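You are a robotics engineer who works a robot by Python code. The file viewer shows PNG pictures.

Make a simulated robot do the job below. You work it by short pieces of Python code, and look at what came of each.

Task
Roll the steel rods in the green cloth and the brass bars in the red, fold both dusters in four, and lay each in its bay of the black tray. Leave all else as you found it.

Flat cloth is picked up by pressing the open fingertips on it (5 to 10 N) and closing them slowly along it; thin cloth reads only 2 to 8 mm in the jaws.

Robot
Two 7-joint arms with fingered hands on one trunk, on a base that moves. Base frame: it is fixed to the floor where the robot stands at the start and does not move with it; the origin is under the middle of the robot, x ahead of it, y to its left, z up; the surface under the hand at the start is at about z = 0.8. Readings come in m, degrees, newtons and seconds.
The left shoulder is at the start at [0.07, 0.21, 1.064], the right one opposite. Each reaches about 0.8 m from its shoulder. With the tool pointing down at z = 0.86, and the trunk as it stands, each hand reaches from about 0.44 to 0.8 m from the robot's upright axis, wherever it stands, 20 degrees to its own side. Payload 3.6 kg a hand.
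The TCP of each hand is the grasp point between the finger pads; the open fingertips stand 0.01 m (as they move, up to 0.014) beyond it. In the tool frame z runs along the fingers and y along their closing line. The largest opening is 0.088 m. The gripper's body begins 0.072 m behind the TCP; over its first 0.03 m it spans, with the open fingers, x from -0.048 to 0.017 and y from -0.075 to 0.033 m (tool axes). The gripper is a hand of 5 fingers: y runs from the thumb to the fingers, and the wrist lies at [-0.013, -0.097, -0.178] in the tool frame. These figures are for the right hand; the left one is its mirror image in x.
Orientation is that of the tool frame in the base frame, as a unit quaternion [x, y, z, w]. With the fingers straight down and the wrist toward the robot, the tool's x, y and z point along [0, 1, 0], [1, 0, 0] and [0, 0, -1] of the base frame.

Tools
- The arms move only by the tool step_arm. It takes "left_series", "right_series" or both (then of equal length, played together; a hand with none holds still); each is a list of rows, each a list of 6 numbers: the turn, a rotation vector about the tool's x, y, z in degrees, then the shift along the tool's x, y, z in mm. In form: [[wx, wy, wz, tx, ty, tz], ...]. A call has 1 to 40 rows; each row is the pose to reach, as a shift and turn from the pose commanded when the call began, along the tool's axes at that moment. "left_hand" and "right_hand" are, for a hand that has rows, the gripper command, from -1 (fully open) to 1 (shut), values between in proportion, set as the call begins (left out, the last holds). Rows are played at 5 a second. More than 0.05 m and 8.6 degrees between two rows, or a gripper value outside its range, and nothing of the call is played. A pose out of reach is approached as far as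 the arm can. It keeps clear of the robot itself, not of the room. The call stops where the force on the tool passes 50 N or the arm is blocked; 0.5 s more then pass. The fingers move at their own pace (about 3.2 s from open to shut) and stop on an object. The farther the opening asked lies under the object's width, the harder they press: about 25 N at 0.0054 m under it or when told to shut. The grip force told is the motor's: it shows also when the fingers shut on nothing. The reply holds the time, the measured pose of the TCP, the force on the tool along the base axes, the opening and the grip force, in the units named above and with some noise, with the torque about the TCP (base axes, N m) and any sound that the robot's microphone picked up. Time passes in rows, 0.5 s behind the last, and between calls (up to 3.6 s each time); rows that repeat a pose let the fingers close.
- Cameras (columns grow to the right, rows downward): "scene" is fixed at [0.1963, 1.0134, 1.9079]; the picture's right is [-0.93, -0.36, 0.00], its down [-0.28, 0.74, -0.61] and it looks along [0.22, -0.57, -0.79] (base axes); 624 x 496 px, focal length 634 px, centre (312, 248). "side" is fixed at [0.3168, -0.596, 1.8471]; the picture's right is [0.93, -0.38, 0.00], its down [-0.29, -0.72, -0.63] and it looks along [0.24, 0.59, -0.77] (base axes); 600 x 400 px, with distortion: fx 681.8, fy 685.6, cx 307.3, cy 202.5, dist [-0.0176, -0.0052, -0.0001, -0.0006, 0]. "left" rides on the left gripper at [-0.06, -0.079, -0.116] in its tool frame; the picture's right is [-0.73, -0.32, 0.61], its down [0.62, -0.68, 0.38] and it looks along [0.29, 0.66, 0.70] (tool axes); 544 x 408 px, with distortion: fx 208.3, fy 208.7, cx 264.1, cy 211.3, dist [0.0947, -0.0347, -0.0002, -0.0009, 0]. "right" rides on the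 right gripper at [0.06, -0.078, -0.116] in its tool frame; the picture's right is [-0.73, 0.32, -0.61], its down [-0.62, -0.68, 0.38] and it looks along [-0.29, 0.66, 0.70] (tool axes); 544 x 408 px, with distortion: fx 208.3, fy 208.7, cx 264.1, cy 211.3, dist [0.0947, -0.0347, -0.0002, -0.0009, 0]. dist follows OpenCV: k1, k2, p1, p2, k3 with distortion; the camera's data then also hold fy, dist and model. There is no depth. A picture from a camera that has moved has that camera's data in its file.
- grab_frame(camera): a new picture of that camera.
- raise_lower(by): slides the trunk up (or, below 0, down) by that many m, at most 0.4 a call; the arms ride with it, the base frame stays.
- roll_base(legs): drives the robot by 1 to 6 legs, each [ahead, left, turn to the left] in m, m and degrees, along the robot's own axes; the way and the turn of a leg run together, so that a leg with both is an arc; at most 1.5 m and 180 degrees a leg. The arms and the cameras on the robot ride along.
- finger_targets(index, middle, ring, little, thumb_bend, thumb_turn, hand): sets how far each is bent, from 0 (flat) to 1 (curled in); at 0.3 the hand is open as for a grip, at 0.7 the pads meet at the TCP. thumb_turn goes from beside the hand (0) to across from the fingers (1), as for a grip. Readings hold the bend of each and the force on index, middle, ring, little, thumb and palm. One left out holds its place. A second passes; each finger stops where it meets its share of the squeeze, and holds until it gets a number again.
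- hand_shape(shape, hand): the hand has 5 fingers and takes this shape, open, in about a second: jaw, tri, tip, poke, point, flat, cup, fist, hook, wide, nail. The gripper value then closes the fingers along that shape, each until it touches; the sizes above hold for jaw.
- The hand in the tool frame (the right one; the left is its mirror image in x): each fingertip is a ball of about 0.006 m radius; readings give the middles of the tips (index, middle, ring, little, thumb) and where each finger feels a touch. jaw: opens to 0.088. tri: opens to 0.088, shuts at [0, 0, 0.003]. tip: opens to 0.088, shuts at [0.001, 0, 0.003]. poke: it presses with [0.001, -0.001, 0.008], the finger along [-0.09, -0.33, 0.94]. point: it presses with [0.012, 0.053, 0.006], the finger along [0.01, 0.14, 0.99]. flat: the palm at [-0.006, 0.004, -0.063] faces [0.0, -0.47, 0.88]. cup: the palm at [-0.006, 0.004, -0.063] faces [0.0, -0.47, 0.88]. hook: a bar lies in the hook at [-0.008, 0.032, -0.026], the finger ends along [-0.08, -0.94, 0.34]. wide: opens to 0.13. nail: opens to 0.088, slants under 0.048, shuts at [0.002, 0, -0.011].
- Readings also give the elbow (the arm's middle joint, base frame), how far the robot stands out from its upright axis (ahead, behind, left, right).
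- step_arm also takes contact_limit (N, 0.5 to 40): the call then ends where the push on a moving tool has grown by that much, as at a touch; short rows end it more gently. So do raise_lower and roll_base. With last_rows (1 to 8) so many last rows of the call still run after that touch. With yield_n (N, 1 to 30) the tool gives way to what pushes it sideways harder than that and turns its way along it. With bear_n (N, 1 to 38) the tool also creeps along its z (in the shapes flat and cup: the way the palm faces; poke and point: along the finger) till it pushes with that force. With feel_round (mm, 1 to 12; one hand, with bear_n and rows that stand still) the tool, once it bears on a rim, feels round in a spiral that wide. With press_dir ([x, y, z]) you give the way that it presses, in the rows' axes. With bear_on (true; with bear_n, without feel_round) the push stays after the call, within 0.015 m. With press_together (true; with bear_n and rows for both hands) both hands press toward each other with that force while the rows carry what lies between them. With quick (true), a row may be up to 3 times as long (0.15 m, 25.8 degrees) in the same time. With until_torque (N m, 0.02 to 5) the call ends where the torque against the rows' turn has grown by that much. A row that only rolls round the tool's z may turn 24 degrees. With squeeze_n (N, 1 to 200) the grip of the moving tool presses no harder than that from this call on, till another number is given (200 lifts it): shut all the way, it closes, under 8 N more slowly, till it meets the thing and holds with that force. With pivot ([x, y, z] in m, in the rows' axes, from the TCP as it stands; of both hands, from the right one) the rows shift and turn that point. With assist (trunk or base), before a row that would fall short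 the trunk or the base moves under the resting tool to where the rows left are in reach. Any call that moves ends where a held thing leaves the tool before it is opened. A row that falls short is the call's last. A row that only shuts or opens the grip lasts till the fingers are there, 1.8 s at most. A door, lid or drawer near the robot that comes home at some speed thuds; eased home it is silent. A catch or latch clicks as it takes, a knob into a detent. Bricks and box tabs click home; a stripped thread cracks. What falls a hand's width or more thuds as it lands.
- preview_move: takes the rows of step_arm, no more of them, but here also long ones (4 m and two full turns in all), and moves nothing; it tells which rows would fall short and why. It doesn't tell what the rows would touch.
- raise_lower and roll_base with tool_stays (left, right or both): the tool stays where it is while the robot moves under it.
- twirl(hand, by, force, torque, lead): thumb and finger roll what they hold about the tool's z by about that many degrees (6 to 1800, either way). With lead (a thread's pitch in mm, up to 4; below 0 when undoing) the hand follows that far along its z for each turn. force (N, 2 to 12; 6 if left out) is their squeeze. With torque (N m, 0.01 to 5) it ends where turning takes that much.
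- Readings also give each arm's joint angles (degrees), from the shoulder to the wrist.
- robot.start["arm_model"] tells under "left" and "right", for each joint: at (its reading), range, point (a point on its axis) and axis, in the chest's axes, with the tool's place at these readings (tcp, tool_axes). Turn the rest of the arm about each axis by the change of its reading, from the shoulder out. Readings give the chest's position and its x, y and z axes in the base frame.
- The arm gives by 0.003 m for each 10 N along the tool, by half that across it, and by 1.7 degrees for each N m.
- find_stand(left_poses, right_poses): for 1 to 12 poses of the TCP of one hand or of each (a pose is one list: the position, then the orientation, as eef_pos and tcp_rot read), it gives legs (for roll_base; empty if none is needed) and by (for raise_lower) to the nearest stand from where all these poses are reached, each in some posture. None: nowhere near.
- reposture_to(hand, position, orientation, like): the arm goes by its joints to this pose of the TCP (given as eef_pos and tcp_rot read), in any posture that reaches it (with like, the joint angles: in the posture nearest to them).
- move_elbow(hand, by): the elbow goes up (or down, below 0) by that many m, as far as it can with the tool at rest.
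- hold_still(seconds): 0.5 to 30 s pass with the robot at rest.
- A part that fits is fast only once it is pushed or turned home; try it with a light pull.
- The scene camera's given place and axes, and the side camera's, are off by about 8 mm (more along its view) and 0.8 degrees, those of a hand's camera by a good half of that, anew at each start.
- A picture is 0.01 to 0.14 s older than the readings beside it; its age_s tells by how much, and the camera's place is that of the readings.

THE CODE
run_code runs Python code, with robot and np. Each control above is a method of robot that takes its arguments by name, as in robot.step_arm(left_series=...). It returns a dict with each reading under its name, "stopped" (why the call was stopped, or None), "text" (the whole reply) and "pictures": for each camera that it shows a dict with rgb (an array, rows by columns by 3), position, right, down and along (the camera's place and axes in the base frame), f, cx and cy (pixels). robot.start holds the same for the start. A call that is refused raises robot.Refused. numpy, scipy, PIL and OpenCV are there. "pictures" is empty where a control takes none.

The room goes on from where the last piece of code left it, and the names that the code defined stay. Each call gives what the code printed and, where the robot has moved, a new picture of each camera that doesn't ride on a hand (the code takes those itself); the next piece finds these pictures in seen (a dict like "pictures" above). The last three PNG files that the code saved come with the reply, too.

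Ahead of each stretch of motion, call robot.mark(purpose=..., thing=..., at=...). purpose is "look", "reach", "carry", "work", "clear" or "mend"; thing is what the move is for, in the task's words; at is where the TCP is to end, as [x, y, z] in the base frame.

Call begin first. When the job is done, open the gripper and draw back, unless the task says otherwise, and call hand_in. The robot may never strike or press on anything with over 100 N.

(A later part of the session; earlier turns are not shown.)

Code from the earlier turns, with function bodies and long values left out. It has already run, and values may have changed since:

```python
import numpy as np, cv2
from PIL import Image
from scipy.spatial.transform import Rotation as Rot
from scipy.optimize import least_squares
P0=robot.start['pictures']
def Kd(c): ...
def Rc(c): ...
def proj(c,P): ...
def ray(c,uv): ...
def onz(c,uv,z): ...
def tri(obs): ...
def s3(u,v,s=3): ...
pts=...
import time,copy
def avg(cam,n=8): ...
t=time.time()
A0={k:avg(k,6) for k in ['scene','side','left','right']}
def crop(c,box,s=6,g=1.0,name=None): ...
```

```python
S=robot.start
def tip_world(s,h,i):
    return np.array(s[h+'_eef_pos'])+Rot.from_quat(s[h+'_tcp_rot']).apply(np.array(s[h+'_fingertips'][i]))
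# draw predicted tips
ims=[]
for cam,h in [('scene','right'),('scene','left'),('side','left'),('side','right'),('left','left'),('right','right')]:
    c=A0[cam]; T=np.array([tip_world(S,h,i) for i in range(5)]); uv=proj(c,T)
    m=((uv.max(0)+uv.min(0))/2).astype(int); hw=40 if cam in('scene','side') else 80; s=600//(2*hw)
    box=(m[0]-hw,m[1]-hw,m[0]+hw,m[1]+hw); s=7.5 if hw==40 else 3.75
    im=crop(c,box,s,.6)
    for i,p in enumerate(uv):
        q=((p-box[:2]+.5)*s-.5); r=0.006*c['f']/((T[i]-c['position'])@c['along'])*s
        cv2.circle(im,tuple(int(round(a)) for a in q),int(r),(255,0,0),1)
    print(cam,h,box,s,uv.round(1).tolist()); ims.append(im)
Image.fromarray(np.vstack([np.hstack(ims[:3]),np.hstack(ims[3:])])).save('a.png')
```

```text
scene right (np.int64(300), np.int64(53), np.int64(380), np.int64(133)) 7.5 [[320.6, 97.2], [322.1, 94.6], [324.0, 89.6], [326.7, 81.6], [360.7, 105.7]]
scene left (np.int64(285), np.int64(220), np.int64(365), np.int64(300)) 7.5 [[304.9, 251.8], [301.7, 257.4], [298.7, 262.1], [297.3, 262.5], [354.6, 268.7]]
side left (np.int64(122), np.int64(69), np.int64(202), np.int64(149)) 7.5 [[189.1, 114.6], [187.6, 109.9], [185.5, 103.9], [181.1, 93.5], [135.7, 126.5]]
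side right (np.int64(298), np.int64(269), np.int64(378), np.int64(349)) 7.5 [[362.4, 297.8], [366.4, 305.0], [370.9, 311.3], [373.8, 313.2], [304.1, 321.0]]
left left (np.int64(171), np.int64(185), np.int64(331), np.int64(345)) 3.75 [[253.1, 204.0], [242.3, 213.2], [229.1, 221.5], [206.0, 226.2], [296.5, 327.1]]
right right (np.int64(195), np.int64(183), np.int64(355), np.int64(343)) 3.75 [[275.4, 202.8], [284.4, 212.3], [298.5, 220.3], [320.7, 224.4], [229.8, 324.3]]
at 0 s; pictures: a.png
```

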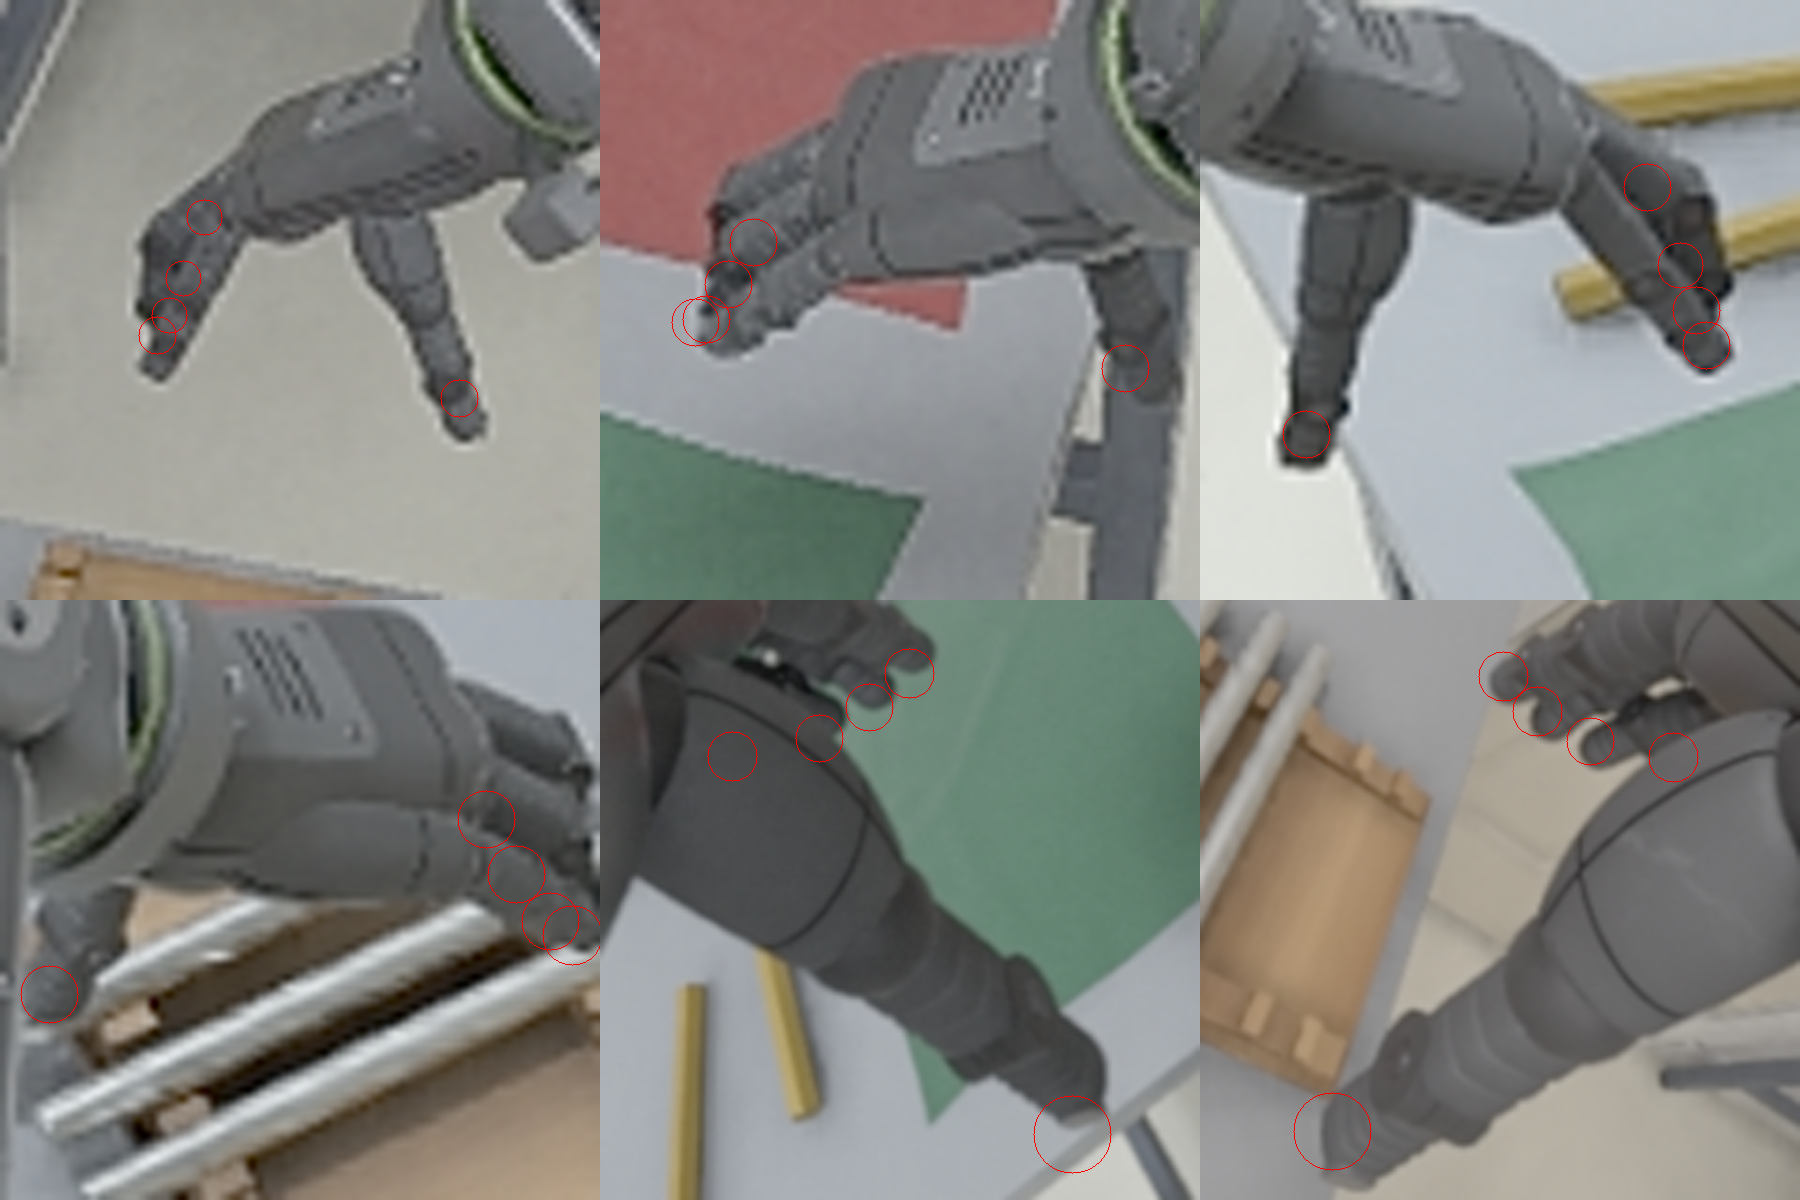

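```python
def uc(box,s,u,v): return (box[0]+(u+.5)/s-.5, box[1]+(v+.5)/s-.5)
known=[('scene',tip_world(S,'right',0),uc((300,53),7.5,157,361),.7),('scene',tip_world(S,'right',4),uc((300,53),7.5,465,420),.7),
('scene',tip_world(S,'left',4),uc((285,220),7.5,548,384),1),('scene',tip_world(S,'left',3),uc((285,220),7.5,122,334),1),
('side',tip_world(S,'left',0),uc((122,69),7.5,508,352),.7),('side',tip_world(S,'left',4),uc((122,69),7.5,105,444),.7),
('left',tip_world(S,'left',0),uc((171,185),3.75,312,50),1),('left',tip_world(S,'left',1),uc((171,185),3.75,268,86),1),('left',tip_world(S,'left',4),uc((171,185),3.75,472,493),2),
('right',tip_world(S,'right',0),uc((195,183),3.75,308,80),1),('right',tip_world(S,'right',1),uc((195,183),3.75,350,119),1),('right',tip_world(S,'right',2),uc((195,183),3.75,400,147),1),('right',tip_world(S,'right',4),uc((195,183),3.75,153,548),2)]
obs={k:{c:s3(*uv) for c,uv in o.items()} for k,o in pts.items() if not k.startswith('rack')}
obs['rack_nr']=dict(scene=uc((275,115),12,912,215),side=uc((290,285),10,525,998),right=uc((90,160),7,980,1085))
obs['rack_fr']=dict(scene=uc((275,115),12,378,120),side=uc((290,285),10,1140,682),right=uc((90,160),7,1168,532))
obs['rack_fl']=dict(scene=uc((275,115),12,192,597),right=uc((90,160),7,565,129))
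obs['rack_nl']=dict(scene=uc((275,115),12,757,698),right=uc((90,160),7,82,688))
names=list(obs); cams=['scene','side','left','right']
def adj(c,x):
    c=dict(c); R=Rc(c); 
    u,_,vt=np.linalg.svd(R); R=u@vt
    c['position']=c['position']+x[:3]@R
    R2=Rot.from_rotvec(x[3:]).as_matrix()@R
    c['right'],c['down'],c['along']=R2
    return c
def res(x):
    r=[];C={k:adj(P0[k],x[6*i:6*i+6]) for i,k in enumerate(cams)}
    for i,k in enumerate(cams):
        f=1 if i<2 else .6
        r+=list(x[6*i:6*i+3]/(np.array([.004,.004,.008])*f))+list(x[6*i+3:6*i+6]/np.radians(.5*f))
    zt=x[24]; r.append((zt-.8)/.004)
    for j,n in enumerate(names):
        p=x[25+3*j:28+3*j]
        for c,uv in obs[n].items(): r+=list((proj(C[c],p)[0]-uv)/.5)
        if n[:2] in('g_','r_'): r.append((p[2]-zt-.001)/.0005)
        if n[:2]=='t_': r.append((p[2]-zt)/.0005)
    for c,p,uv,sg in known: r+=list((proj(C[c],p)[0]-uv)/sg)
    return np.array(r)
x0=np.r_[np.zeros(24),.8,np.concatenate([tri([(P0[c],uv) for c,uv in obs[n].items()])[0] for n in names])]
sol=least_squares(res,x0,loss='soft_l1',x_scale=1e-3); x=sol.x
CAL={k:x[6*i:6*i+6] for i,k in enumerate(cams)}
for k in cams: print(k,CAL[k][:3]*1e3,np.degrees(CAL[k][3:]))
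print('zt',x[24],np.sqrt(np.mean(sol.fun**2)),np.abs(sol.fun).max())
PT={n:x[25+3*j:28+3*j] for j,n in enumerate(names)}
for n in names: print(n,PT[n])
def cal(k,c): return adj(c,CAL[k])
def ortho(c,xr,yr,z=.8,ppm=1500,g=.8,grid=.05):
    # picture: up = +x, left = +y
    H=int((xr[1]-xr[0])*ppm);W=int((yr[1]-yr[0])*ppm)
    X,Y=np.meshgrid(xr[1]-(np.arange(H)+.5)/ppm,yr[1]-(np.arange(W)+.5)/ppm,indexing='ij')
    uv=proj(c,np.c_[X.ravel(),Y.ravel(),np.full(X.size,z)]).astype(np.float32)
    im=cv2.remap(c['rgb'].astype(np.float32),uv[:,0].reshape(H,W),uv[:,1].reshape(H,W),cv2.INTER_CUBIC)
    im=np.ascontiguousarray((255*(np.clip(im,0,255)/255)**g).astype(np.uint8))
    if grid:
        ov=im.copy()
        for gx in np.arange(np.ceil(xr[0]/grid),xr[1]/grid)*grid:
            r=int((xr[1]-gx)*ppm);cv2.line(ov,(0,r),(W,r),(255,255,255),1);cv2.putText(im,f'{gx:.2f}',(2,r-2),0,.45,(0,255,255),1);cv2.putText(ov,f'{gx:.2f}',(2,r-2),0,.45,(0,255,255),1)
        for gy in np.arange(np.ceil(yr[0]/grid),yr[1]/grid)*grid:
            q=int((yr[1]-gy)*ppm);cv2.line(ov,(q,0),(q,H),(255,255,255),1);cv2.putText(im,f'{gy:.2f}',(q+2,12),0,.45,(0,255,255),1);cv2.putText(ov,f'{gy:.2f}',(q+2,12),0,.45,(0,255,255),1)
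        im=cv2.addWeighted(im,.75,ov,.25,0)
    return im
def save(im,n): Image.fromarray(im).save(n)
C0={k:cal(k,A0[k]) for k in cams}
save(ortho(C0['scene'],(.35,1.08),(-.25,.82)),'a.png');save(ortho(C0['side'],(.35,1.08),(-.25,.82)),'b.png')
```

```text
scene [-1.9821  1.459  -6.0302] [-0.2745  0.1762 -0.6401]
side [-0.4161 -0.3501 -4.6836] [ 0.0197 -0.0596 -0.2545]
left [-0.2314  4.8389 -7.2904] [-0.0285 -0.1232  0.196 ]
right [-2.3923 -1.2517 -2.994 ] [-0.1918  0.0681 -0.1955]
zt 0.7987451665876178 0.6158387958738957 2.1783413492047714
g_nl [0.4274 0.4991 0.7999]
g_nr [0.443  0.2909 0.7997]
g_fr [0.7003 0.3089 0.7996]
g_fl [0.6853 0.5163 0.7997]
r_nl [0.4522 0.231  0.7998]
r_fl [0.7105 0.2474 0.7998]
r_fr [0.7262 0.0389 0.7996]
t_fr [ 1.0441 -0.1504  0.7987]
rack_nr [ 0.5473 -0.1807  0.8037]
rack_fr [ 0.6656 -0.1695  0.8042]
rack_fl [ 0.6518 -0.0207  0.8033]
rack_nl [ 0.532  -0.0323  0.8031]
at 0 s; pictures: a.png, b.png
```

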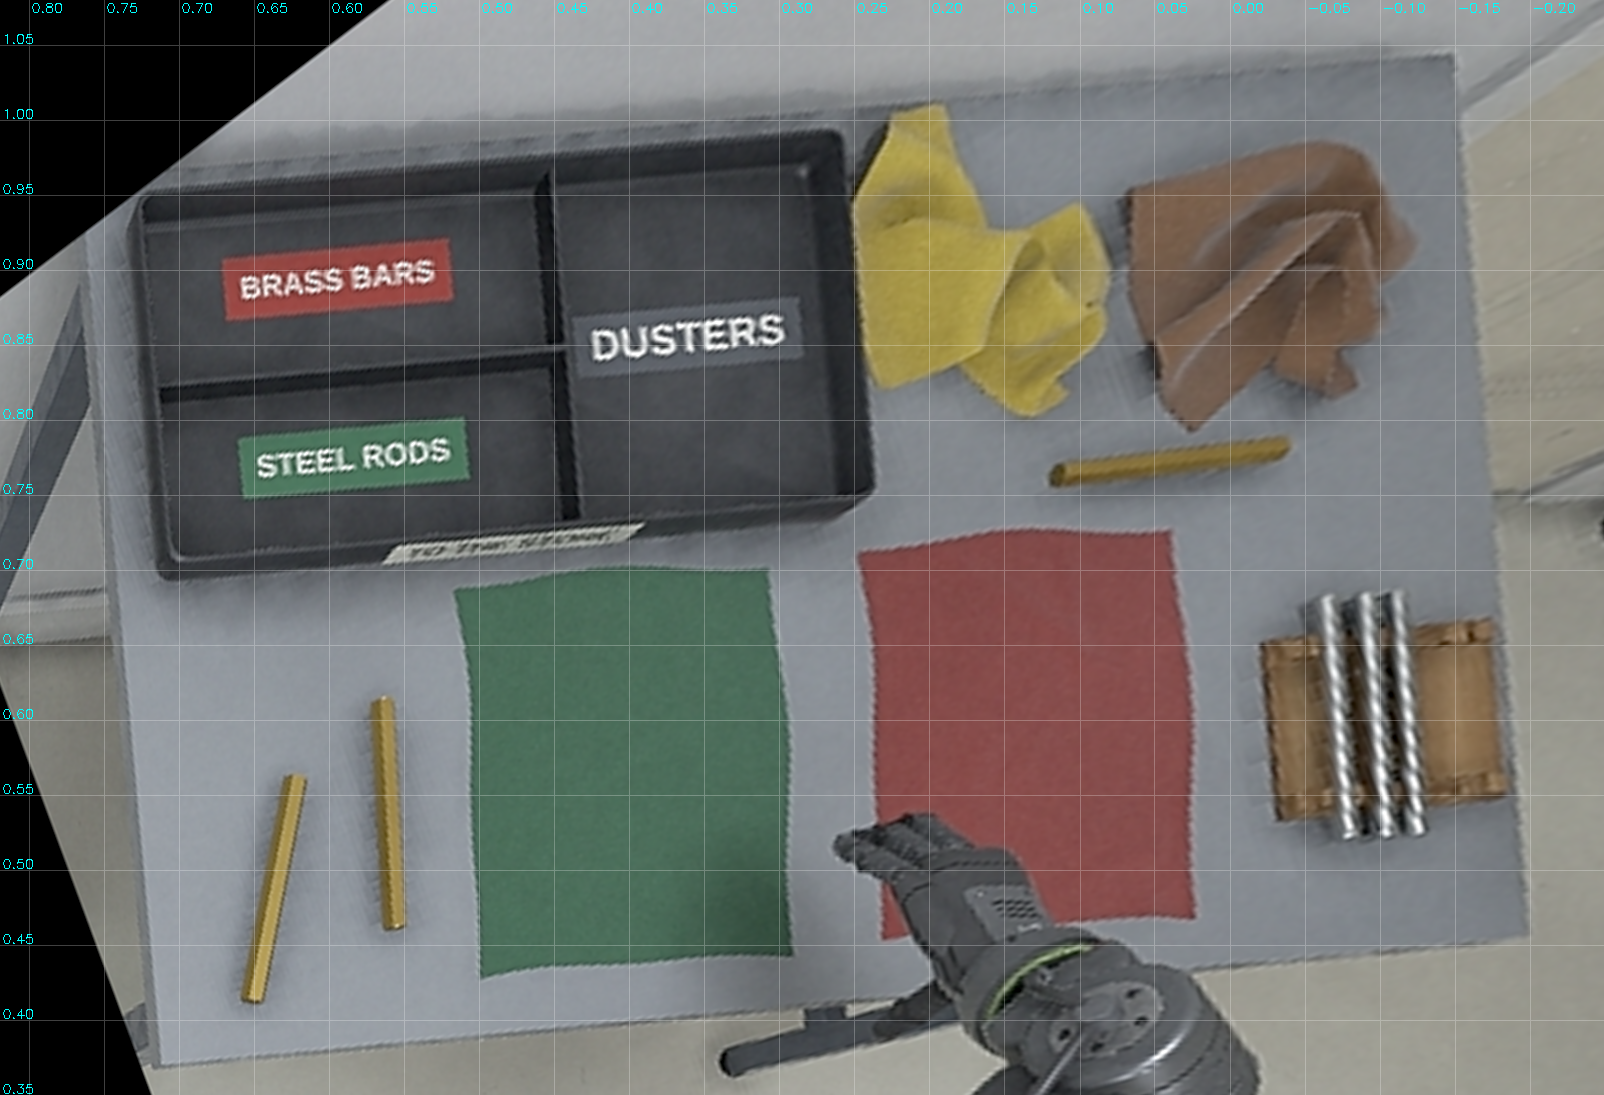

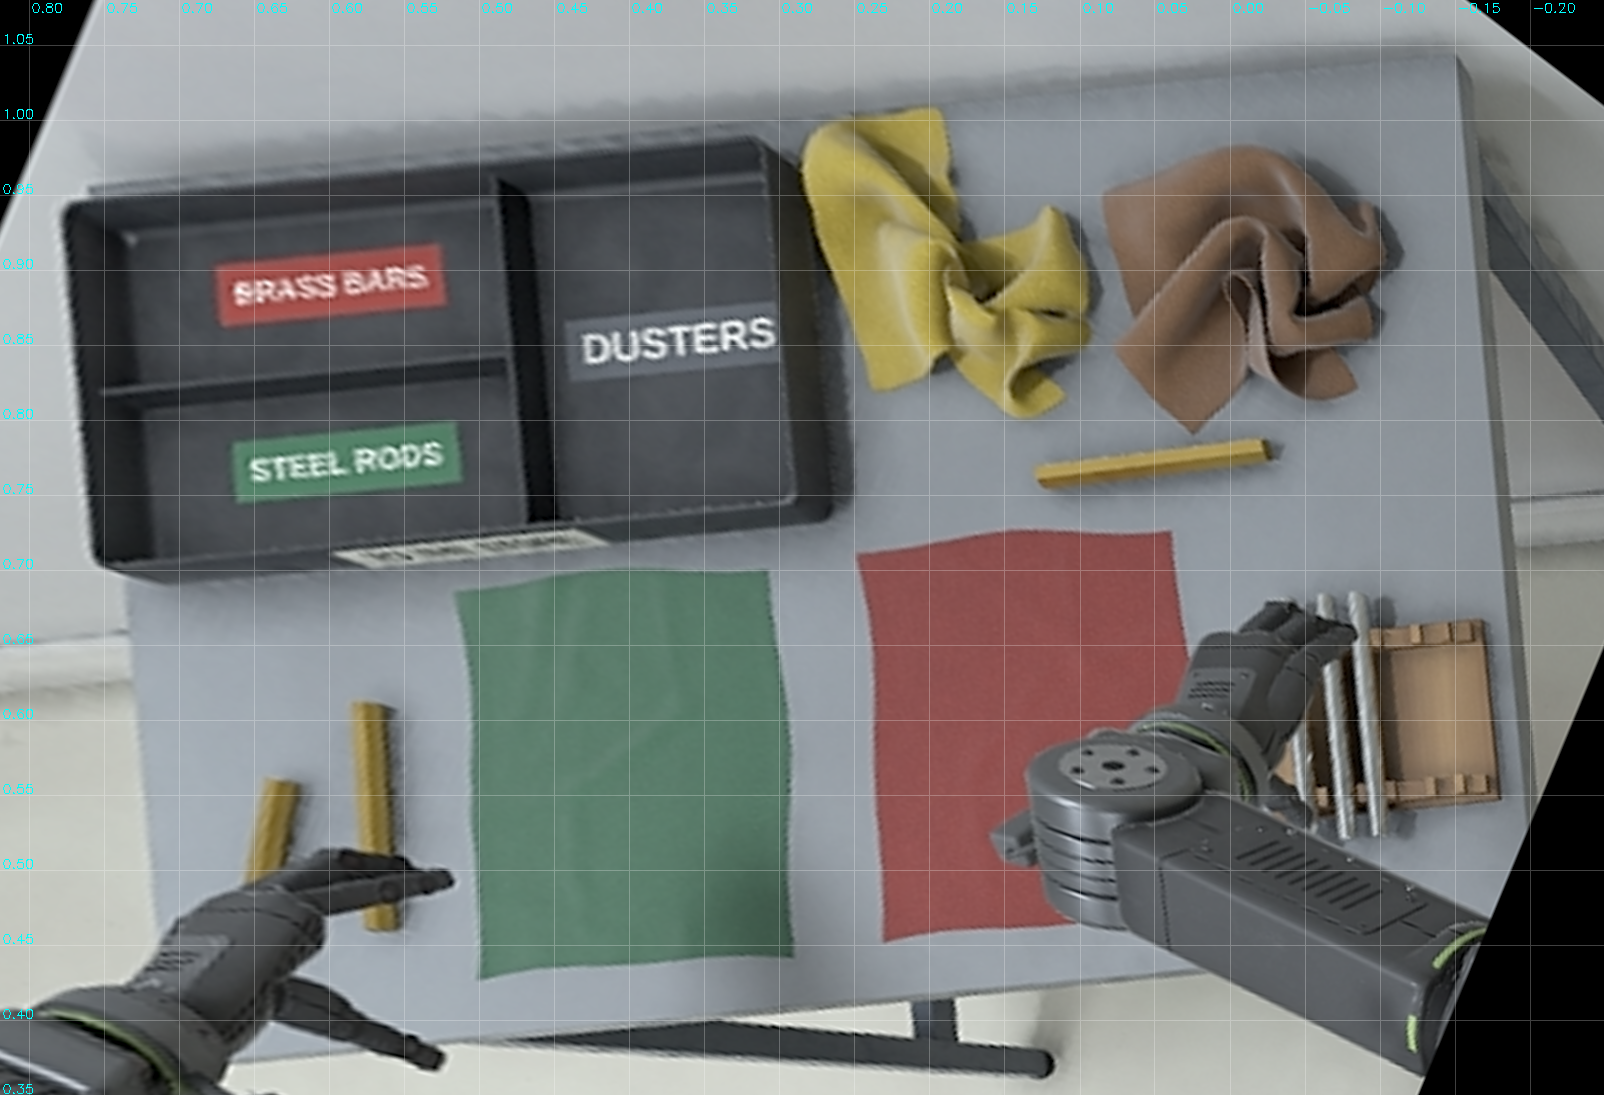

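```python
r_=lambda u,v:(C0['right'],uc((90,160),7,u,v)); sc_=lambda u,v:(C0['scene'],uc((275,115),12,u,v)); sd_=lambda u,v:(C0['side'],uc((290,285),10,u,v))
E={'An':[r_(237,880),sc_(872,572)],'Af':[r_(772,127),sc_(130,442)],'Bn':[r_(425,962),sc_(908,492),sd_(143,537)],'Bf':[r_(875,202),sc_(168,364),sd_(945,162)],'Cn':[r_(563,1025),sc_(934,426),sd_(203,643)],'Cf':[r_(957,262),sc_(195,300),sd_(1007,252)]}
for k,o in E.items():
    p,e=tri(o);PT[k]=p;print(k,p,e)
sc=lambda u,v:(C0['scene'],s3(u,v)); sd=lambda u,v:(C0['side'],s3(u,v)); lf=lambda u,v:(C0['left'],s3(u,v)); rt=lambda u,v:(C0['right'],s3(u,v))
E={'b1n':[sc(816,1177),sd(512,327),lf(678,964)],'b1f':[sc(593,1113),sd(700,268)],'b2n':[sc(828,1341),lf(577,1142)],'b2f':[sc(627,1218),sd(612,238),lf(587,866)],'b3l':[sc(681,574),sd(1134,633),rt(390,197),lf(1033,194)],'b3r':[sc(737,449),sd(1269,800),rt(655,421)],
'tray_nr':[sc(626,690),sd(1005,470)],'tray_fr':[sc(338,632),sd(1292,352)],'tray_nl':[sc(368,1262),sd(738,103)],'tray_fl':[sc(8,1163),sd(986,24)],'div_c':[sc(377,863),sd(1022,260)],'lab':[sc(282,1157),sd(823,157)]}
for k,o in E.items():
    p,e=tri(o);PT[k]=p;print(k,p,e)
ims=[ortho(C0[k],(.5,.7),(-.16,0.0),z=.819,ppm=3600,grid=.02) for k in ['right','scene','side']]
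save(np.hstack(ims),'a.png')
ims=[ortho(C0[k],(.38,.64),(.52,0.70),z=.806,ppm=3200,grid=.02) for k in ['left','scene','side']]
save(np.hstack(ims),'b.png')
```

```text
An [ 0.5184 -0.0637  0.8144] [array([-0.5,  0.7]), array([-0.2, -0.1])]
Af [ 0.6754 -0.048   0.8143] [array([-0.1,  0.1]), array([-0., -0.])]
Bn [ 0.5189 -0.0875  0.8169] [array([-2.9,  0.9]), array([-0.3, -0.5]), array([0.5, 0.5])]
Bf [ 0.6765 -0.0722  0.815 ] [array([-0.3, -0.1]), array([-0. , -0.2]), array([0. , 0.2])]
Cn [ 0.5205 -0.1088  0.8161] [array([-2.3,  1. ]), array([-0.4, -0.5]), array([0.3, 0.5])]
Cf [ 0.6784 -0.0928  0.8149] [array([-0.4, -0.4]), array([ 0. , -0.2]), array([0.1, 0.3])]
b1n [0.4602 0.5588 0.8054] [array([-0.3, -0.2]), array([-0. , -0.3]), array([0.5, 0.4])]
b1f [0.6109 0.5672 0.8046] [array([0.3, 0.1]), array([ 0.2, -0.2])]
b2n [0.4129 0.6534 0.8054] [array([-0.3, -0.2]), array([0.1, 0.4])]
b2f [0.5582 0.6249 0.8056] [array([0.3, 0.2]), array([ 0.1, -0. ]), array([-0.1, -0.2])]
b3l [0.759  0.1192 0.8072] [array([ 0.1, -0. ]), array([ 0.1, -0.2]), array([-0.2,  0.7]), array([-0.3, -0.2])]
b3r [ 0.7774 -0.0288  0.8041] [array([-0.1,  0.4]), array([-0.5,  0.5]), array([ 0.9, -0.6])]
tray_nr [0.7312 0.2618 0.8338] [array([1. , 0.5]), array([ 1. , -0.7])]
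tray_fr [0.9637 0.2855 0.8355] [array([-0., -0.]), array([-0.,  0.])]
tray_nl [0.689  0.7119 0.8305] [array([-2.5, -1.1]), array([-1.7,  1.2])]
tray_fl [0.9229 0.7342 0.8329] [array([1.1, 0.5]), array([ 0.6, -0.6])]
div_c [0.8298 0.4567 0.828 ] [array([0.1, 0.1]), array([ 0.1, -0.1])]
lab [0.7625 0.6646 0.8058] [array([8.7, 3.9]), array([ 5.8, -4.5])]
at 0 s; pictures: a.png, b.png
```

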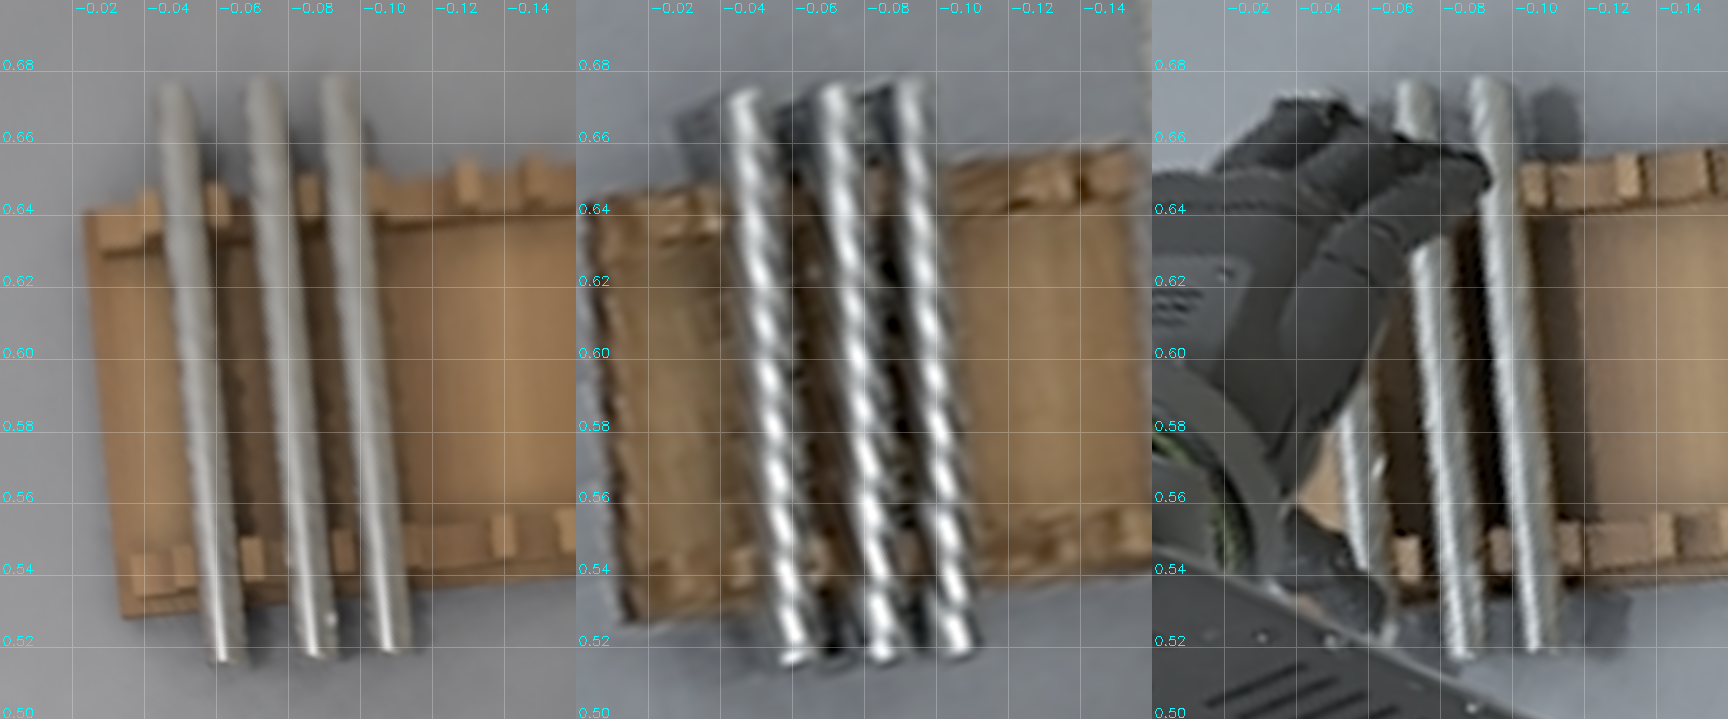

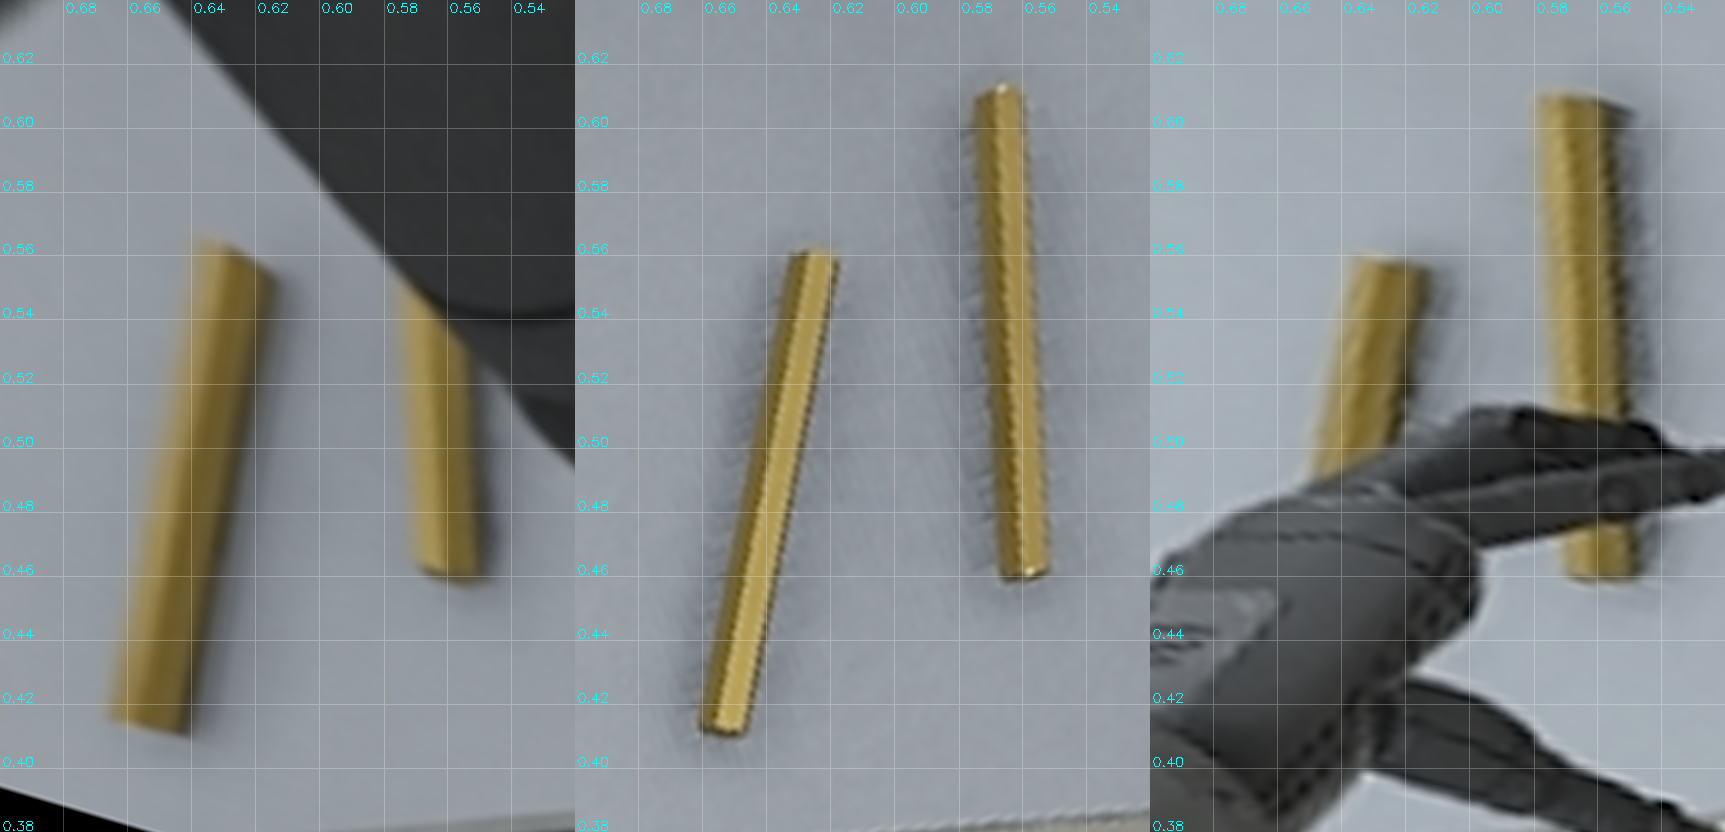

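```python
AM=robot.start['arm_model']
def rodr(a,t):
    K=np.array([[0,-a[2],a[1]],[a[2],0,-a[0]],[-a[1],a[0],0]]);return np.eye(3)+np.sin(t)*K+(1-np.cos(t))*K@K
MD={h:dict(at=np.radians(AM[h]['at']),rg=np.radians(AM[h]['range']),pt=np.array(AM[h]['point']),ax=np.array([np.array(a)/np.linalg.norm(a) for a in AM[h]['axis']]),tcp=np.array(AM[h]['tcp']),R=Rot.from_matrix(np.array(AM[h]['tool_axes']).T).as_matrix()) for h in AM}
def fk(h,q):
    m=MD[h];R=np.eye(3);t=np.zeros(3);P=[];A=[]
    for i in range(7):
        P.append(R@m['pt'][i]+t);A.append(R@m['ax'][i])
        Ri=rodr(m['ax'][i],q[i]-m['at'][i]);t=t+R@(m['pt'][i]-Ri@m['pt'][i]);R=R@Ri
    return R@m['tcp']+t,R@m['R'],np.array(P),np.array(A)
def Rz(d): return Rot.from_euler('z',d,degrees=True).as_matrix()
R0=np.array([[0,1,0],[1,0,0],[0,0,-1.]]).T
def ori(yaw=0,pitch=0,roll=0):
    # yaw about z; pitch>0: top of the hand leans ahead (away from robot); roll>0: top leans to the right
    return Rz(yaw)@Rot.from_euler('y',pitch,degrees=True).as_matrix()@Rot.from_euler('x',roll,degrees=True).as_matrix()@R0
def ik(h,p,R,q0,it=60):
    m=MD[h];q=q0.copy();lo,hi=m['rg'].T;mid=(lo+hi)/2;hw=(hi-lo)/2
    for k in range(it):
        pp,RR,P,A=fk(h,q)
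        e=np.r_[p-pp,.3*Rot.from_matrix(R@RR.T).as_rotvec()]
        J=np.r_[np.cross(A,pp-P).T,.3*A.T]
        Ji=J.T@np.linalg.inv(J@J.T+1e-4*np.eye(6))
        g=-((q-mid)/hw)**7*.3
        dq=Ji@e+((np.eye(7)-Ji@J)@g if k<it-8 else 0)
        q=np.clip(q+dq*min(1,.3/np.abs(dq).max()),lo,hi)
    pp,RR,P,A=fk(h,q)
    err=np.linalg.norm(p-pp)+.3*np.linalg.norm(Rot.from_matrix(R@RR.T).as_rotvec())
    return q,err,np.degrees(np.minimum(q-lo,hi-q).min()),P
def tochest(st,p,R):
    x,y,hd,dz=st;Rb=Rz(hd)
    return Rb.T@(np.array(p)-np.array([x,y,1.0636+dz])),Rb.T@R
def evalst(st,seqs):
    out=[]
    for h,seq in seqs.items():
        q=MD[h]['at'].copy();o=[]
        for p,R in seq:
            q,e,mg,P=ik(h,*tochest(st,p,R),q,40);o.append(int(mg) if e<.003 else -int(e*1000))
        out.append(o)
    return out
seqs={'right':[((.597,-.06,.818),ori(95)),((.50,.40,.81),ori(4)),((.45,.315,.81),ori(4)),((.50,.315,.83),ori(4,30)),((.68,.33,.81),ori(4,-10)),((.55,.32,.98),ori(4)),((.37,.31,.83),ori(4,-30)),((.5,.4,.81),ori(4,-20)),((.5,.4,.84),ori(4,50))],
'left':[((.44,.48,.81),ori(4)),((.49,.485,.83),ori(4,30)),((.67,.50,.81),ori(4,-10)),((.36,.48,.83),ori(4,-30)),((.77,.59,.82),ori(4)),((.89,.6,.82),ori(4)),((.485,.64,.81),ori(-100)),((.535,.563,.81),ori(-87)),((.52,.135,.81),ori(4))]}
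for st in [(x_,y_,4.5,dz) for dz in (0,.12,.22) for x_ in(-.05,.03,.1) for y_ in (.2,.3)]:
    print(st,*evalst(st,seqs))
```

```text
(-0.05, 0.2, 4.5, 0) [-719, -454, -674, -812, -706, -167, -583, -443, -184] [12, 0, -214, -14, -586, -741, -343, -213, -454]
(-0.05, 0.3, 4.5, 0) [-740, 17, 14, 12, 27, 16, -4, 11, -136] [1, -103, -279, -59, -512, -618, -102, -161, -621]
(0.03, 0.2, 4.5, 0) [-727, 9, 13, 13, 18, 15, -108, 2, -145] [8, 8, -25, -190, -31, -189, -1728, -1859, -1930]
(0.03, 0.3, 4.5, 0) [-817, -1313, -1720, -1685, -1895, -1493, -1742, -1792, -1558] [4, 0, -130, -142, -440, -511, 6, 1, -592]
(0.1, 0.2, 4.5, 0) [-475, 5, 11, 16, 17, 15, -203, -32, 2] [-62, 16, 5, -256, 15, -100, -30, 10, 11]
(0.1, 0.3, 4.5, 0) [-837, 13, 7, 16, 17, 14, -206, 3, 9] [-90, 4, -20, -283, -123, -469, 11, 3, -977]
(-0.05, 0.2, 4.5, 0.12) [-705, 5, 16, 12, -73, -183, -586, -726, -139] [-81, -234, -390, -172, -557, -701, -379, -371, -571]
(-0.05, 0.3, 4.5, 0.12) [-785, 20, 16, 16, 9, 19, -181, 8, -50] [-183, -242, -434, -209, -588, -847, -291, -329, -724]
(0.03, 0.2, 4.5, 0.12) [-711, 8, 10, 15, 11, 16, -179, 2, -172] [-49, -247, -257, -255, -442, -761, -1027, -1046, -1399]
(0.03, 0.3, 4.5, 0.12) [-808, -1319, -1770, -1828, -1981, -1823, -1895, -1997, -1962] [-157, -138, -320, -386, -470, -720, -152, -186, -707]
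(0.1, 0.2, 4.5, 0.12) [-538, 5, 6, 16, 18, 15, -280, -42, 2] [-51, -178, -162, -339, -302, -602, -104, -103, -541]
(0.1, 0.3, 4.5, 0.12) [-774, 9, 5, 17, 12, 14, -287, -11, 12] [-179, -73, -243, -579, -301, -503, -93, -150, -963]
(-0.05, 0.2, 4.5, 0.22) [-796, -206, -1983, -2027, -2269, -1851, -1984, -2192, -2008] [-303, -358, -550, -381, -752, -969, -1098, -1128, -1508]
(-0.05, 0.3, 4.5, 0.22) [-860, -411, -1349, -1904, -2228, -1904, -1912, -2068, -1955] [-378, -469, -583, -409, -713, -958, -451, -480, -841]
(0.03, 0.2, 4.5, 0.22) [-699, 4, 12, 18, -38, 16, -174, 0, -171] [-279, -291, -447, -489, -582, -819, -406, -395, -682]
(0.03, 0.3, 4.5, 0.22) [-812, 15, 5, 21, 14, 16, -310, 1, -5] [-368, -306, -493, -935, -571, -823, -344, -371, -821]
(0.1, 0.2, 4.5, 0.22) [-661, 4, 5, 17, 10, 13, -242, -12, -205] [-297, -184, -377, -766, -470, -687, -326, -315, -668]
(0.1, 0.3, 4.5, 0.22) [-803, 10, 4, 19, 4, 12, -317, -28, 12] [-401, -260, -436, -1411, -466, -661, -273, -296, -801]
at 0 s; pictures: none, as the robot has not moved
```

```python
Z={h:fk(h,np.zeros(7)) for h in MD}
for h in Z: print(h,Z[h][0],'\n',Z[h][1],'\n',Z[h][2],'\n',Z[h][3])
```

```text
left [ 0.0398  0.1974 -0.798 ] 
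 [[-0.0001  0.7999 -0.6001]
 [ 1.      0.0006  0.0006]
 [ 0.0008 -0.6001 -0.7999]] 
 [[ 0.0676  0.1415  0.0004]
 [ 0.0676  0.2094  0.0005]
 [ 0.0678  0.2094 -0.0916]
 [ 0.0974  0.2096 -0.3063]
 [ 0.0686  0.2097 -0.3995]
 [ 0.069   0.2098 -0.5976]
 [ 0.0691  0.2098 -0.6526]] 
 [[ 0.     -1.     -0.0008]
 [ 1.      0.0001  0.0022]
 [-0.0022 -0.0008  1.    ]
 [ 0.0001 -1.     -0.0008]
 [-0.0021 -0.0008  1.    ]
 [ 0.0001 -1.     -0.0008]
 [-0.0022 -0.0008  1.    ]]
right [ 0.04   -0.1981 -0.7982] 
 [[ 0.0001  0.7999 -0.6001]
 [ 1.      0.0003  0.0005]
 [ 0.0006 -0.6001 -0.7999]] 
 [[ 0.0676 -0.1432  0.0002]
 [ 0.0676 -0.2112  0.0002]
 [ 0.0678 -0.2111 -0.0919]
 [ 0.0974 -0.2111 -0.3066]
 [ 0.0686 -0.2109 -0.3998]
 [ 0.0691 -0.2108 -0.5978]
 [ 0.0692 -0.2108 -0.6528]] 
 [[ 0.     -1.     -0.0008]
 [-1.      0.0001 -0.0023]
 [ 0.0022  0.0007 -1.    ]
 [ 0.     -1.     -0.0006]
 [ 0.0022  0.0007 -1.    ]
 [-0.     -1.     -0.0007]
 [ 0.0021  0.0007 -1.    ]]
at 0 s; pictures: none, as the robot has not moved
```

```python
import warnings; warnings.filterwarnings('ignore')
def Ry(a): return Rot.from_euler('y',a).as_matrix()
EU=np.array([.0292,0,-.3068]);FO=np.array([-.0292,0,-.2912])
RT=np.array([[0,.8,-.6],[1,0,0],[0,-.6,-.8]])
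RG=np.array(AM['left']['range'])
def aik(h,p,R,n=72):
    s=1 if h=='left' else -1
    Sh=np.array([.0676,s*.2103,0]);w=p+R@np.array([s*.0125,-.097,-.178]);d=w-Sh;D=np.linalg.norm(d)
    q4s=np.radians(np.linspace(12,160,300));L=np.linalg.norm(EU+Ry(-q4s[:,None])@FO,axis=1)
    if D>L[0] or D<L[-1]: return np.zeros((0,7)),np.zeros((0,3))
    q4=np.interp(-D,-L,q4s);v=EU+Ry(-q4)@FO
    Ra=Rot.align_vectors([d],[v])[0]
    Rs=Rot.from_rotvec(np.outer(np.linspace(0,2*np.pi,n,endpoint=False),d/D))*Ra
    a=Rs.as_euler('YXZ');b=(Rot.from_matrix((Rs.as_matrix()@Ry(-q4)).transpose(0,2,1)@(R@RT.T))).as_euler('ZYZ')
    out=[];el=[]
    for aa in (a,np.c_[a[:,0]+np.pi,np.pi-a[:,1],a[:,2]+np.pi]):
        for bb in (b,np.c_[b[:,0]+np.pi,-b[:,1],b[:,2]+np.pi]):
            q=np.degrees(np.c_[-aa[:,0],s*aa[:,1],s*aa[:,2],np.full(n,q4),s*bb[:,0],-bb[:,1],s*bb[:,2]])
            out.append((q+180)%360-180);el.append(Sh+Rs.apply(EU))
    return np.vstack(out),np.vstack(el)
def marg(q): return np.minimum(q-RG[:,0],RG[:,1]-q).min(-1)
def best(h,st,p,R,sg=None):
    q,el=aik(h,*tochest(st,p,R))
    if len(q)==0: return -99,None,None
    m=marg(q)
    if sg: m=np.where(np.sign(q[:,5])==sg,m,-99)
    m=np.where(el[:,2]+1.0636+st[3]>.9,m,-99)
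    i=m.argmax();return int(m[i]),q[i].round(),el[i]
for h in MD:
    q,el=aik(h,MD[h]['tcp'],MD[h]['R'],720);i=np.abs(q-np.degrees(MD[h]['at'])).max(1).argmin();print(q[i],marg(q).max(),q[marg(q).argmax()])
for st in [(x_,y_,4.5,dz) for dz in (0,.12,.22,.3) for x_ in(-.05,.03,.1) for y_ in (.2,.3)]:
    print(st,*[[best(h,st,p,R,-1)[0] for p,R in seq] for h,seq in seqs.items()])
st=(.03,.25,4.5,.2)
for h,seq in seqs.items():
    for p,R in seq: print(h,p,best(h,st,p,R,-1),best(h,st,p,R,1)[:2])
```

```text
[-51.1344  86.9284  71.4504 130.8871  78.8069 -77.5032  39.035 ] 13.112910718796343 [ 35.9169  99.1286 -20.8947 130.8871  82.3858 -67.4329  40.7817]
[ 112.9056   39.7989 -107.8113  108.4097 -110.0535   68.6399 -105.8112] 23.057336963706348 [ 125.0466   35.1537 -123.4865  108.4097   75.8533  -57.9427   77.8662]
(-0.05, 0.2, 4.5, 0) [-99, 11, 20, 13, -99, 19, -2, 9, -99] [24, 16, 44, -1, -99, -99, -99, -6, 17]
(-0.05, 0.3, 4.5, 0) [-99, 22, 19, 18, 28, 22, -2, 13, -99] [20, 19, 39, -5, -99, -99, 3, 12, 1]
(0.03, 0.2, 4.5, 0) [14, 9, 16, 19, 20, 21, -10, 2, -99] [8, 16, 39, -12, -99, -99, 1, 14, 16]
(0.03, 0.3, 4.5, 0) [2, 20, 16, 21, 26, 22, -10, 9, 8] [6, 18, 32, -14, 12, -99, 12, 24, 4]
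(0.1, 0.2, 4.5, 0) [18, 6, 10, 21, 19, 20, 0, -2, 3] [-4, 17, 34, -99, 39, -99, 9, 17, 14]
(0.1, 0.3, 4.5, 0) [9, 16, 6, 22, 21, 22, -2, 1, 16] [-6, 17, 25, -99, 36, -99, 13, 26, 2]
(-0.05, 0.2, 4.5, 0.12) [-99, 8, 19, 13, -99, 21, 4, 10, -99] [32, 23, 31, 16, -99, -99, -99, -99, 17]
(-0.05, 0.3, 4.5, 0.12) [-99, 23, 18, 23, -99, 24, 8, 16, -99] [24, 24, 36, 15, -99, -99, 3, 11, -7]
(0.03, 0.2, 4.5, 0.12) [18, 9, 13, 20, 13, 20, 13, 7, -99] [20, 24, 47, 7, -99, -99, 5, 17, 15]
(0.03, 0.3, 4.5, 0.12) [2, 17, 10, 23, 31, 21, 17, 3, 12] [14, 22, 38, 6, -99, -99, 19, 28, 4]
(0.1, 0.2, 4.5, 0.12) [26, 5, 6, 21, 19, 18, 18, 5, 2] [8, 22, 40, 3, 37, -99, 13, 24, 11]
(0.1, 0.3, 4.5, 0.12) [16, 12, 6, 23, 22, 18, 15, 5, 19] [5, 22, 30, 2, 43, -99, 24, 34, 2]
(-0.05, 0.2, 4.5, 0.22) [-99, -99, 20, -99, -99, 21, 21, -5, -99] [40, 31, -99, 36, -99, -99, -99, -99, 10]
(-0.05, 0.3, 4.5, 0.22) [-99, 23, 22, 25, -99, 25, 32, 23, -99] [29, 29, -99, 35, -99, -99, -99, -99, -99]
(0.03, 0.2, 4.5, 0.22) [10, 7, 14, 18, -99, 20, 20, 8, -99] [33, 30, 48, 28, -99, -99, -99, 7, 17]
(0.03, 0.3, 4.5, 0.22) [-99, 19, 15, 27, 24, 19, 31, 20, -99] [20, 28, 44, 27, -99, -99, 17, 27, -2]
(0.1, 0.2, 4.5, 0.22) [27, 7, 10, 20, 14, 16, 20, 9, -99] [26, 30, 49, 25, -99, -99, 14, 24, 13]
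(0.1, 0.3, 4.5, 0.22) [15, 12, 17, 24, 28, 15, 30, 20, 17] [22, 25, 37, 24, 15, -99, 27, 37, 5]
(-0.05, 0.2, 4.5, 0.3) [-99, -99, 15, -99, -99, 20, 20, -99, -99] [48, 16, -99, 54, -99, -99, -99, -99, -99]
(-0.05, 0.3, 4.5, 0.3) [-99, 6, 29, -99, -99, 28, 32, 10, -99] [37, 26, -99, 45, -99, -99, -99, -99, -99]
(0.03, 0.2, 4.5, 0.3) [-99, -99, 19, 6, -99, 19, 19, -99, -99] [41, 37, -99, 44, -99, -99, -99, -99, 12]
(0.03, 0.3, 4.5, 0.3) [-99, 22, 25, 29, -99, 21, 32, 21, -99] [33, 33, -99, 42, -99, -99, -99, -99, -99]
(0.1, 0.2, 4.5, 0.3) [23, 3, 17, 19, -99, 15, 19, 0, -99] [41, 35, 49, 36, -99, -99, -99, 18, 17]
(0.1, 0.3, 4.5, 0.3) [-99, 19, 24, 27, 23, 13, 30, 22, 10] [34, 32, 45, 35, -99, -99, 24, 34, -5]
right (0.597, -0.06, 0.818) (-99, None, None) (-99, None)
right (0.5, 0.4, 0.81) (15, array([  68.,   -7., -118.,   71.,   34.,  -65.,  107.]), array([ 0.3417, -0.1469, -0.1257])) (15, array([  68.,   -7., -118.,   71., -146.,   65.,  -73.]))
right (0.45, 0.315, 0.81) (12, array([  78.,    2., -132.,   96.,   31.,  -69.,  127.]), array([ 0.3636, -0.1987, -0.0849])) (12, array([  78.,    2., -132.,   96., -149.,   69.,  -53.]))
right (0.5, 0.315, 0.83) (25, array([  79.,    4., -120.,   70.,   81.,  -55.,   75.]), array([ 0.3669, -0.2045, -0.0734])) (25, array([  79.,    4., -120.,   70.,  -99.,   55., -105.]))
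right (0.68, 0.33, 0.81) (15, array([ 58.,  -8., -91.,  31.,  17., -40.,  78.]), array([ 0.3208, -0.1404, -0.1612])) (14, array([  63.,   -9., -110.,   31., -150.,   38.,  -94.]))
right (0.55, 0.32, 0.98) (21, array([ 104.,    6., -125.,   98.,   57.,  -59.,  108.]), array([ 0.3706, -0.2204,  0.0556])) (21, array([ 104.,    6., -125.,   98., -123.,   59.,  -72.]))
right (0.37, 0.31, 0.83) (26, array([-19.,   3., -51., 104., -74., -54.,  72.]), array([-0.0125, -0.2041, -0.2975])) (26, array([ -19.,    3.,  -51.,  104.,  106.,   54., -108.]))
right (0.5, 0.4, 0.81) (15, array([ 19.,  -7., -62.,  72., -41., -65.,  75.]), array([ 0.1792, -0.1473, -0.2803])) (15, array([  19.,   -7.,  -62.,   72.,  139.,   65., -105.]))
right (0.5, 0.4, 0.84) (-99, None, None) (-99, None)
left (0.44, 0.48, 0.81) (24, array([  69.,   50., -122.,  113.,    7.,  -56.,  106.]), array([ 0.2647,  0.4287, -0.0918])) (-8, array([  44.,   54.,  -90.,  113., -172.,   58.,  -95.]))
left (0.49, 0.485, 0.83) (28, array([  78.,   39., -116.,   87.,   74.,  -52.,   56.]), array([ 0.314 ,  0.3836, -0.0651])) (28, array([  78.,   39., -116.,   87., -106.,   52., -124.]))
left (0.67, 0.5, 0.81) (50, array([ 60.,  29., -96.,  59.,  21., -30.,  76.]), array([ 0.3119,  0.3323, -0.1428])) (5, array([  66.,   28., -107.,   59., -158.,   29.,  -94.]))
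left (0.36, 0.48, 0.83) (22, array([-40.,   0.,   1., 121.,   6., -14.,  -6.]), array([-0.1087,  0.2123, -0.2528])) (22, array([ -39.,   17.,  -10.,  121.,  138.,   20., -126.]))
left (0.77, 0.59, 0.82) (-99, None, None) (-99, None)
left (0.89, 0.6, 0.82) (-99, None, None) (-99, None)
left (0.485, 0.64, 0.81) (11, array([  69.,   42., -119.,   42.,  152.,  -69., -129.]), array([ 0.2916,  0.3971, -0.0994])) (13, array([  73.,   40., -131.,   42.,  -18.,   68.,   47.]))
left (0.535, 0.563, 0.81) (21, array([  65.,   38., -103.,   47.,  139.,  -59., -107.]), array([ 0.2987,  0.3788, -0.1147])) (25, array([  72.,   36., -121.,   47.,  -24.,   56.,   67.]))
left (0.52, 0.135, 0.81) (11, array([  55.,  -11., -100.,   61.,   21.,  -69.,   92.]), array([ 0.3077,  0.1238, -0.1727])) (10, array([  60.,  -12., -108.,   61., -152.,   67.,  -83.]))
at 0 s; pictures: none, as the robot has not moved
```

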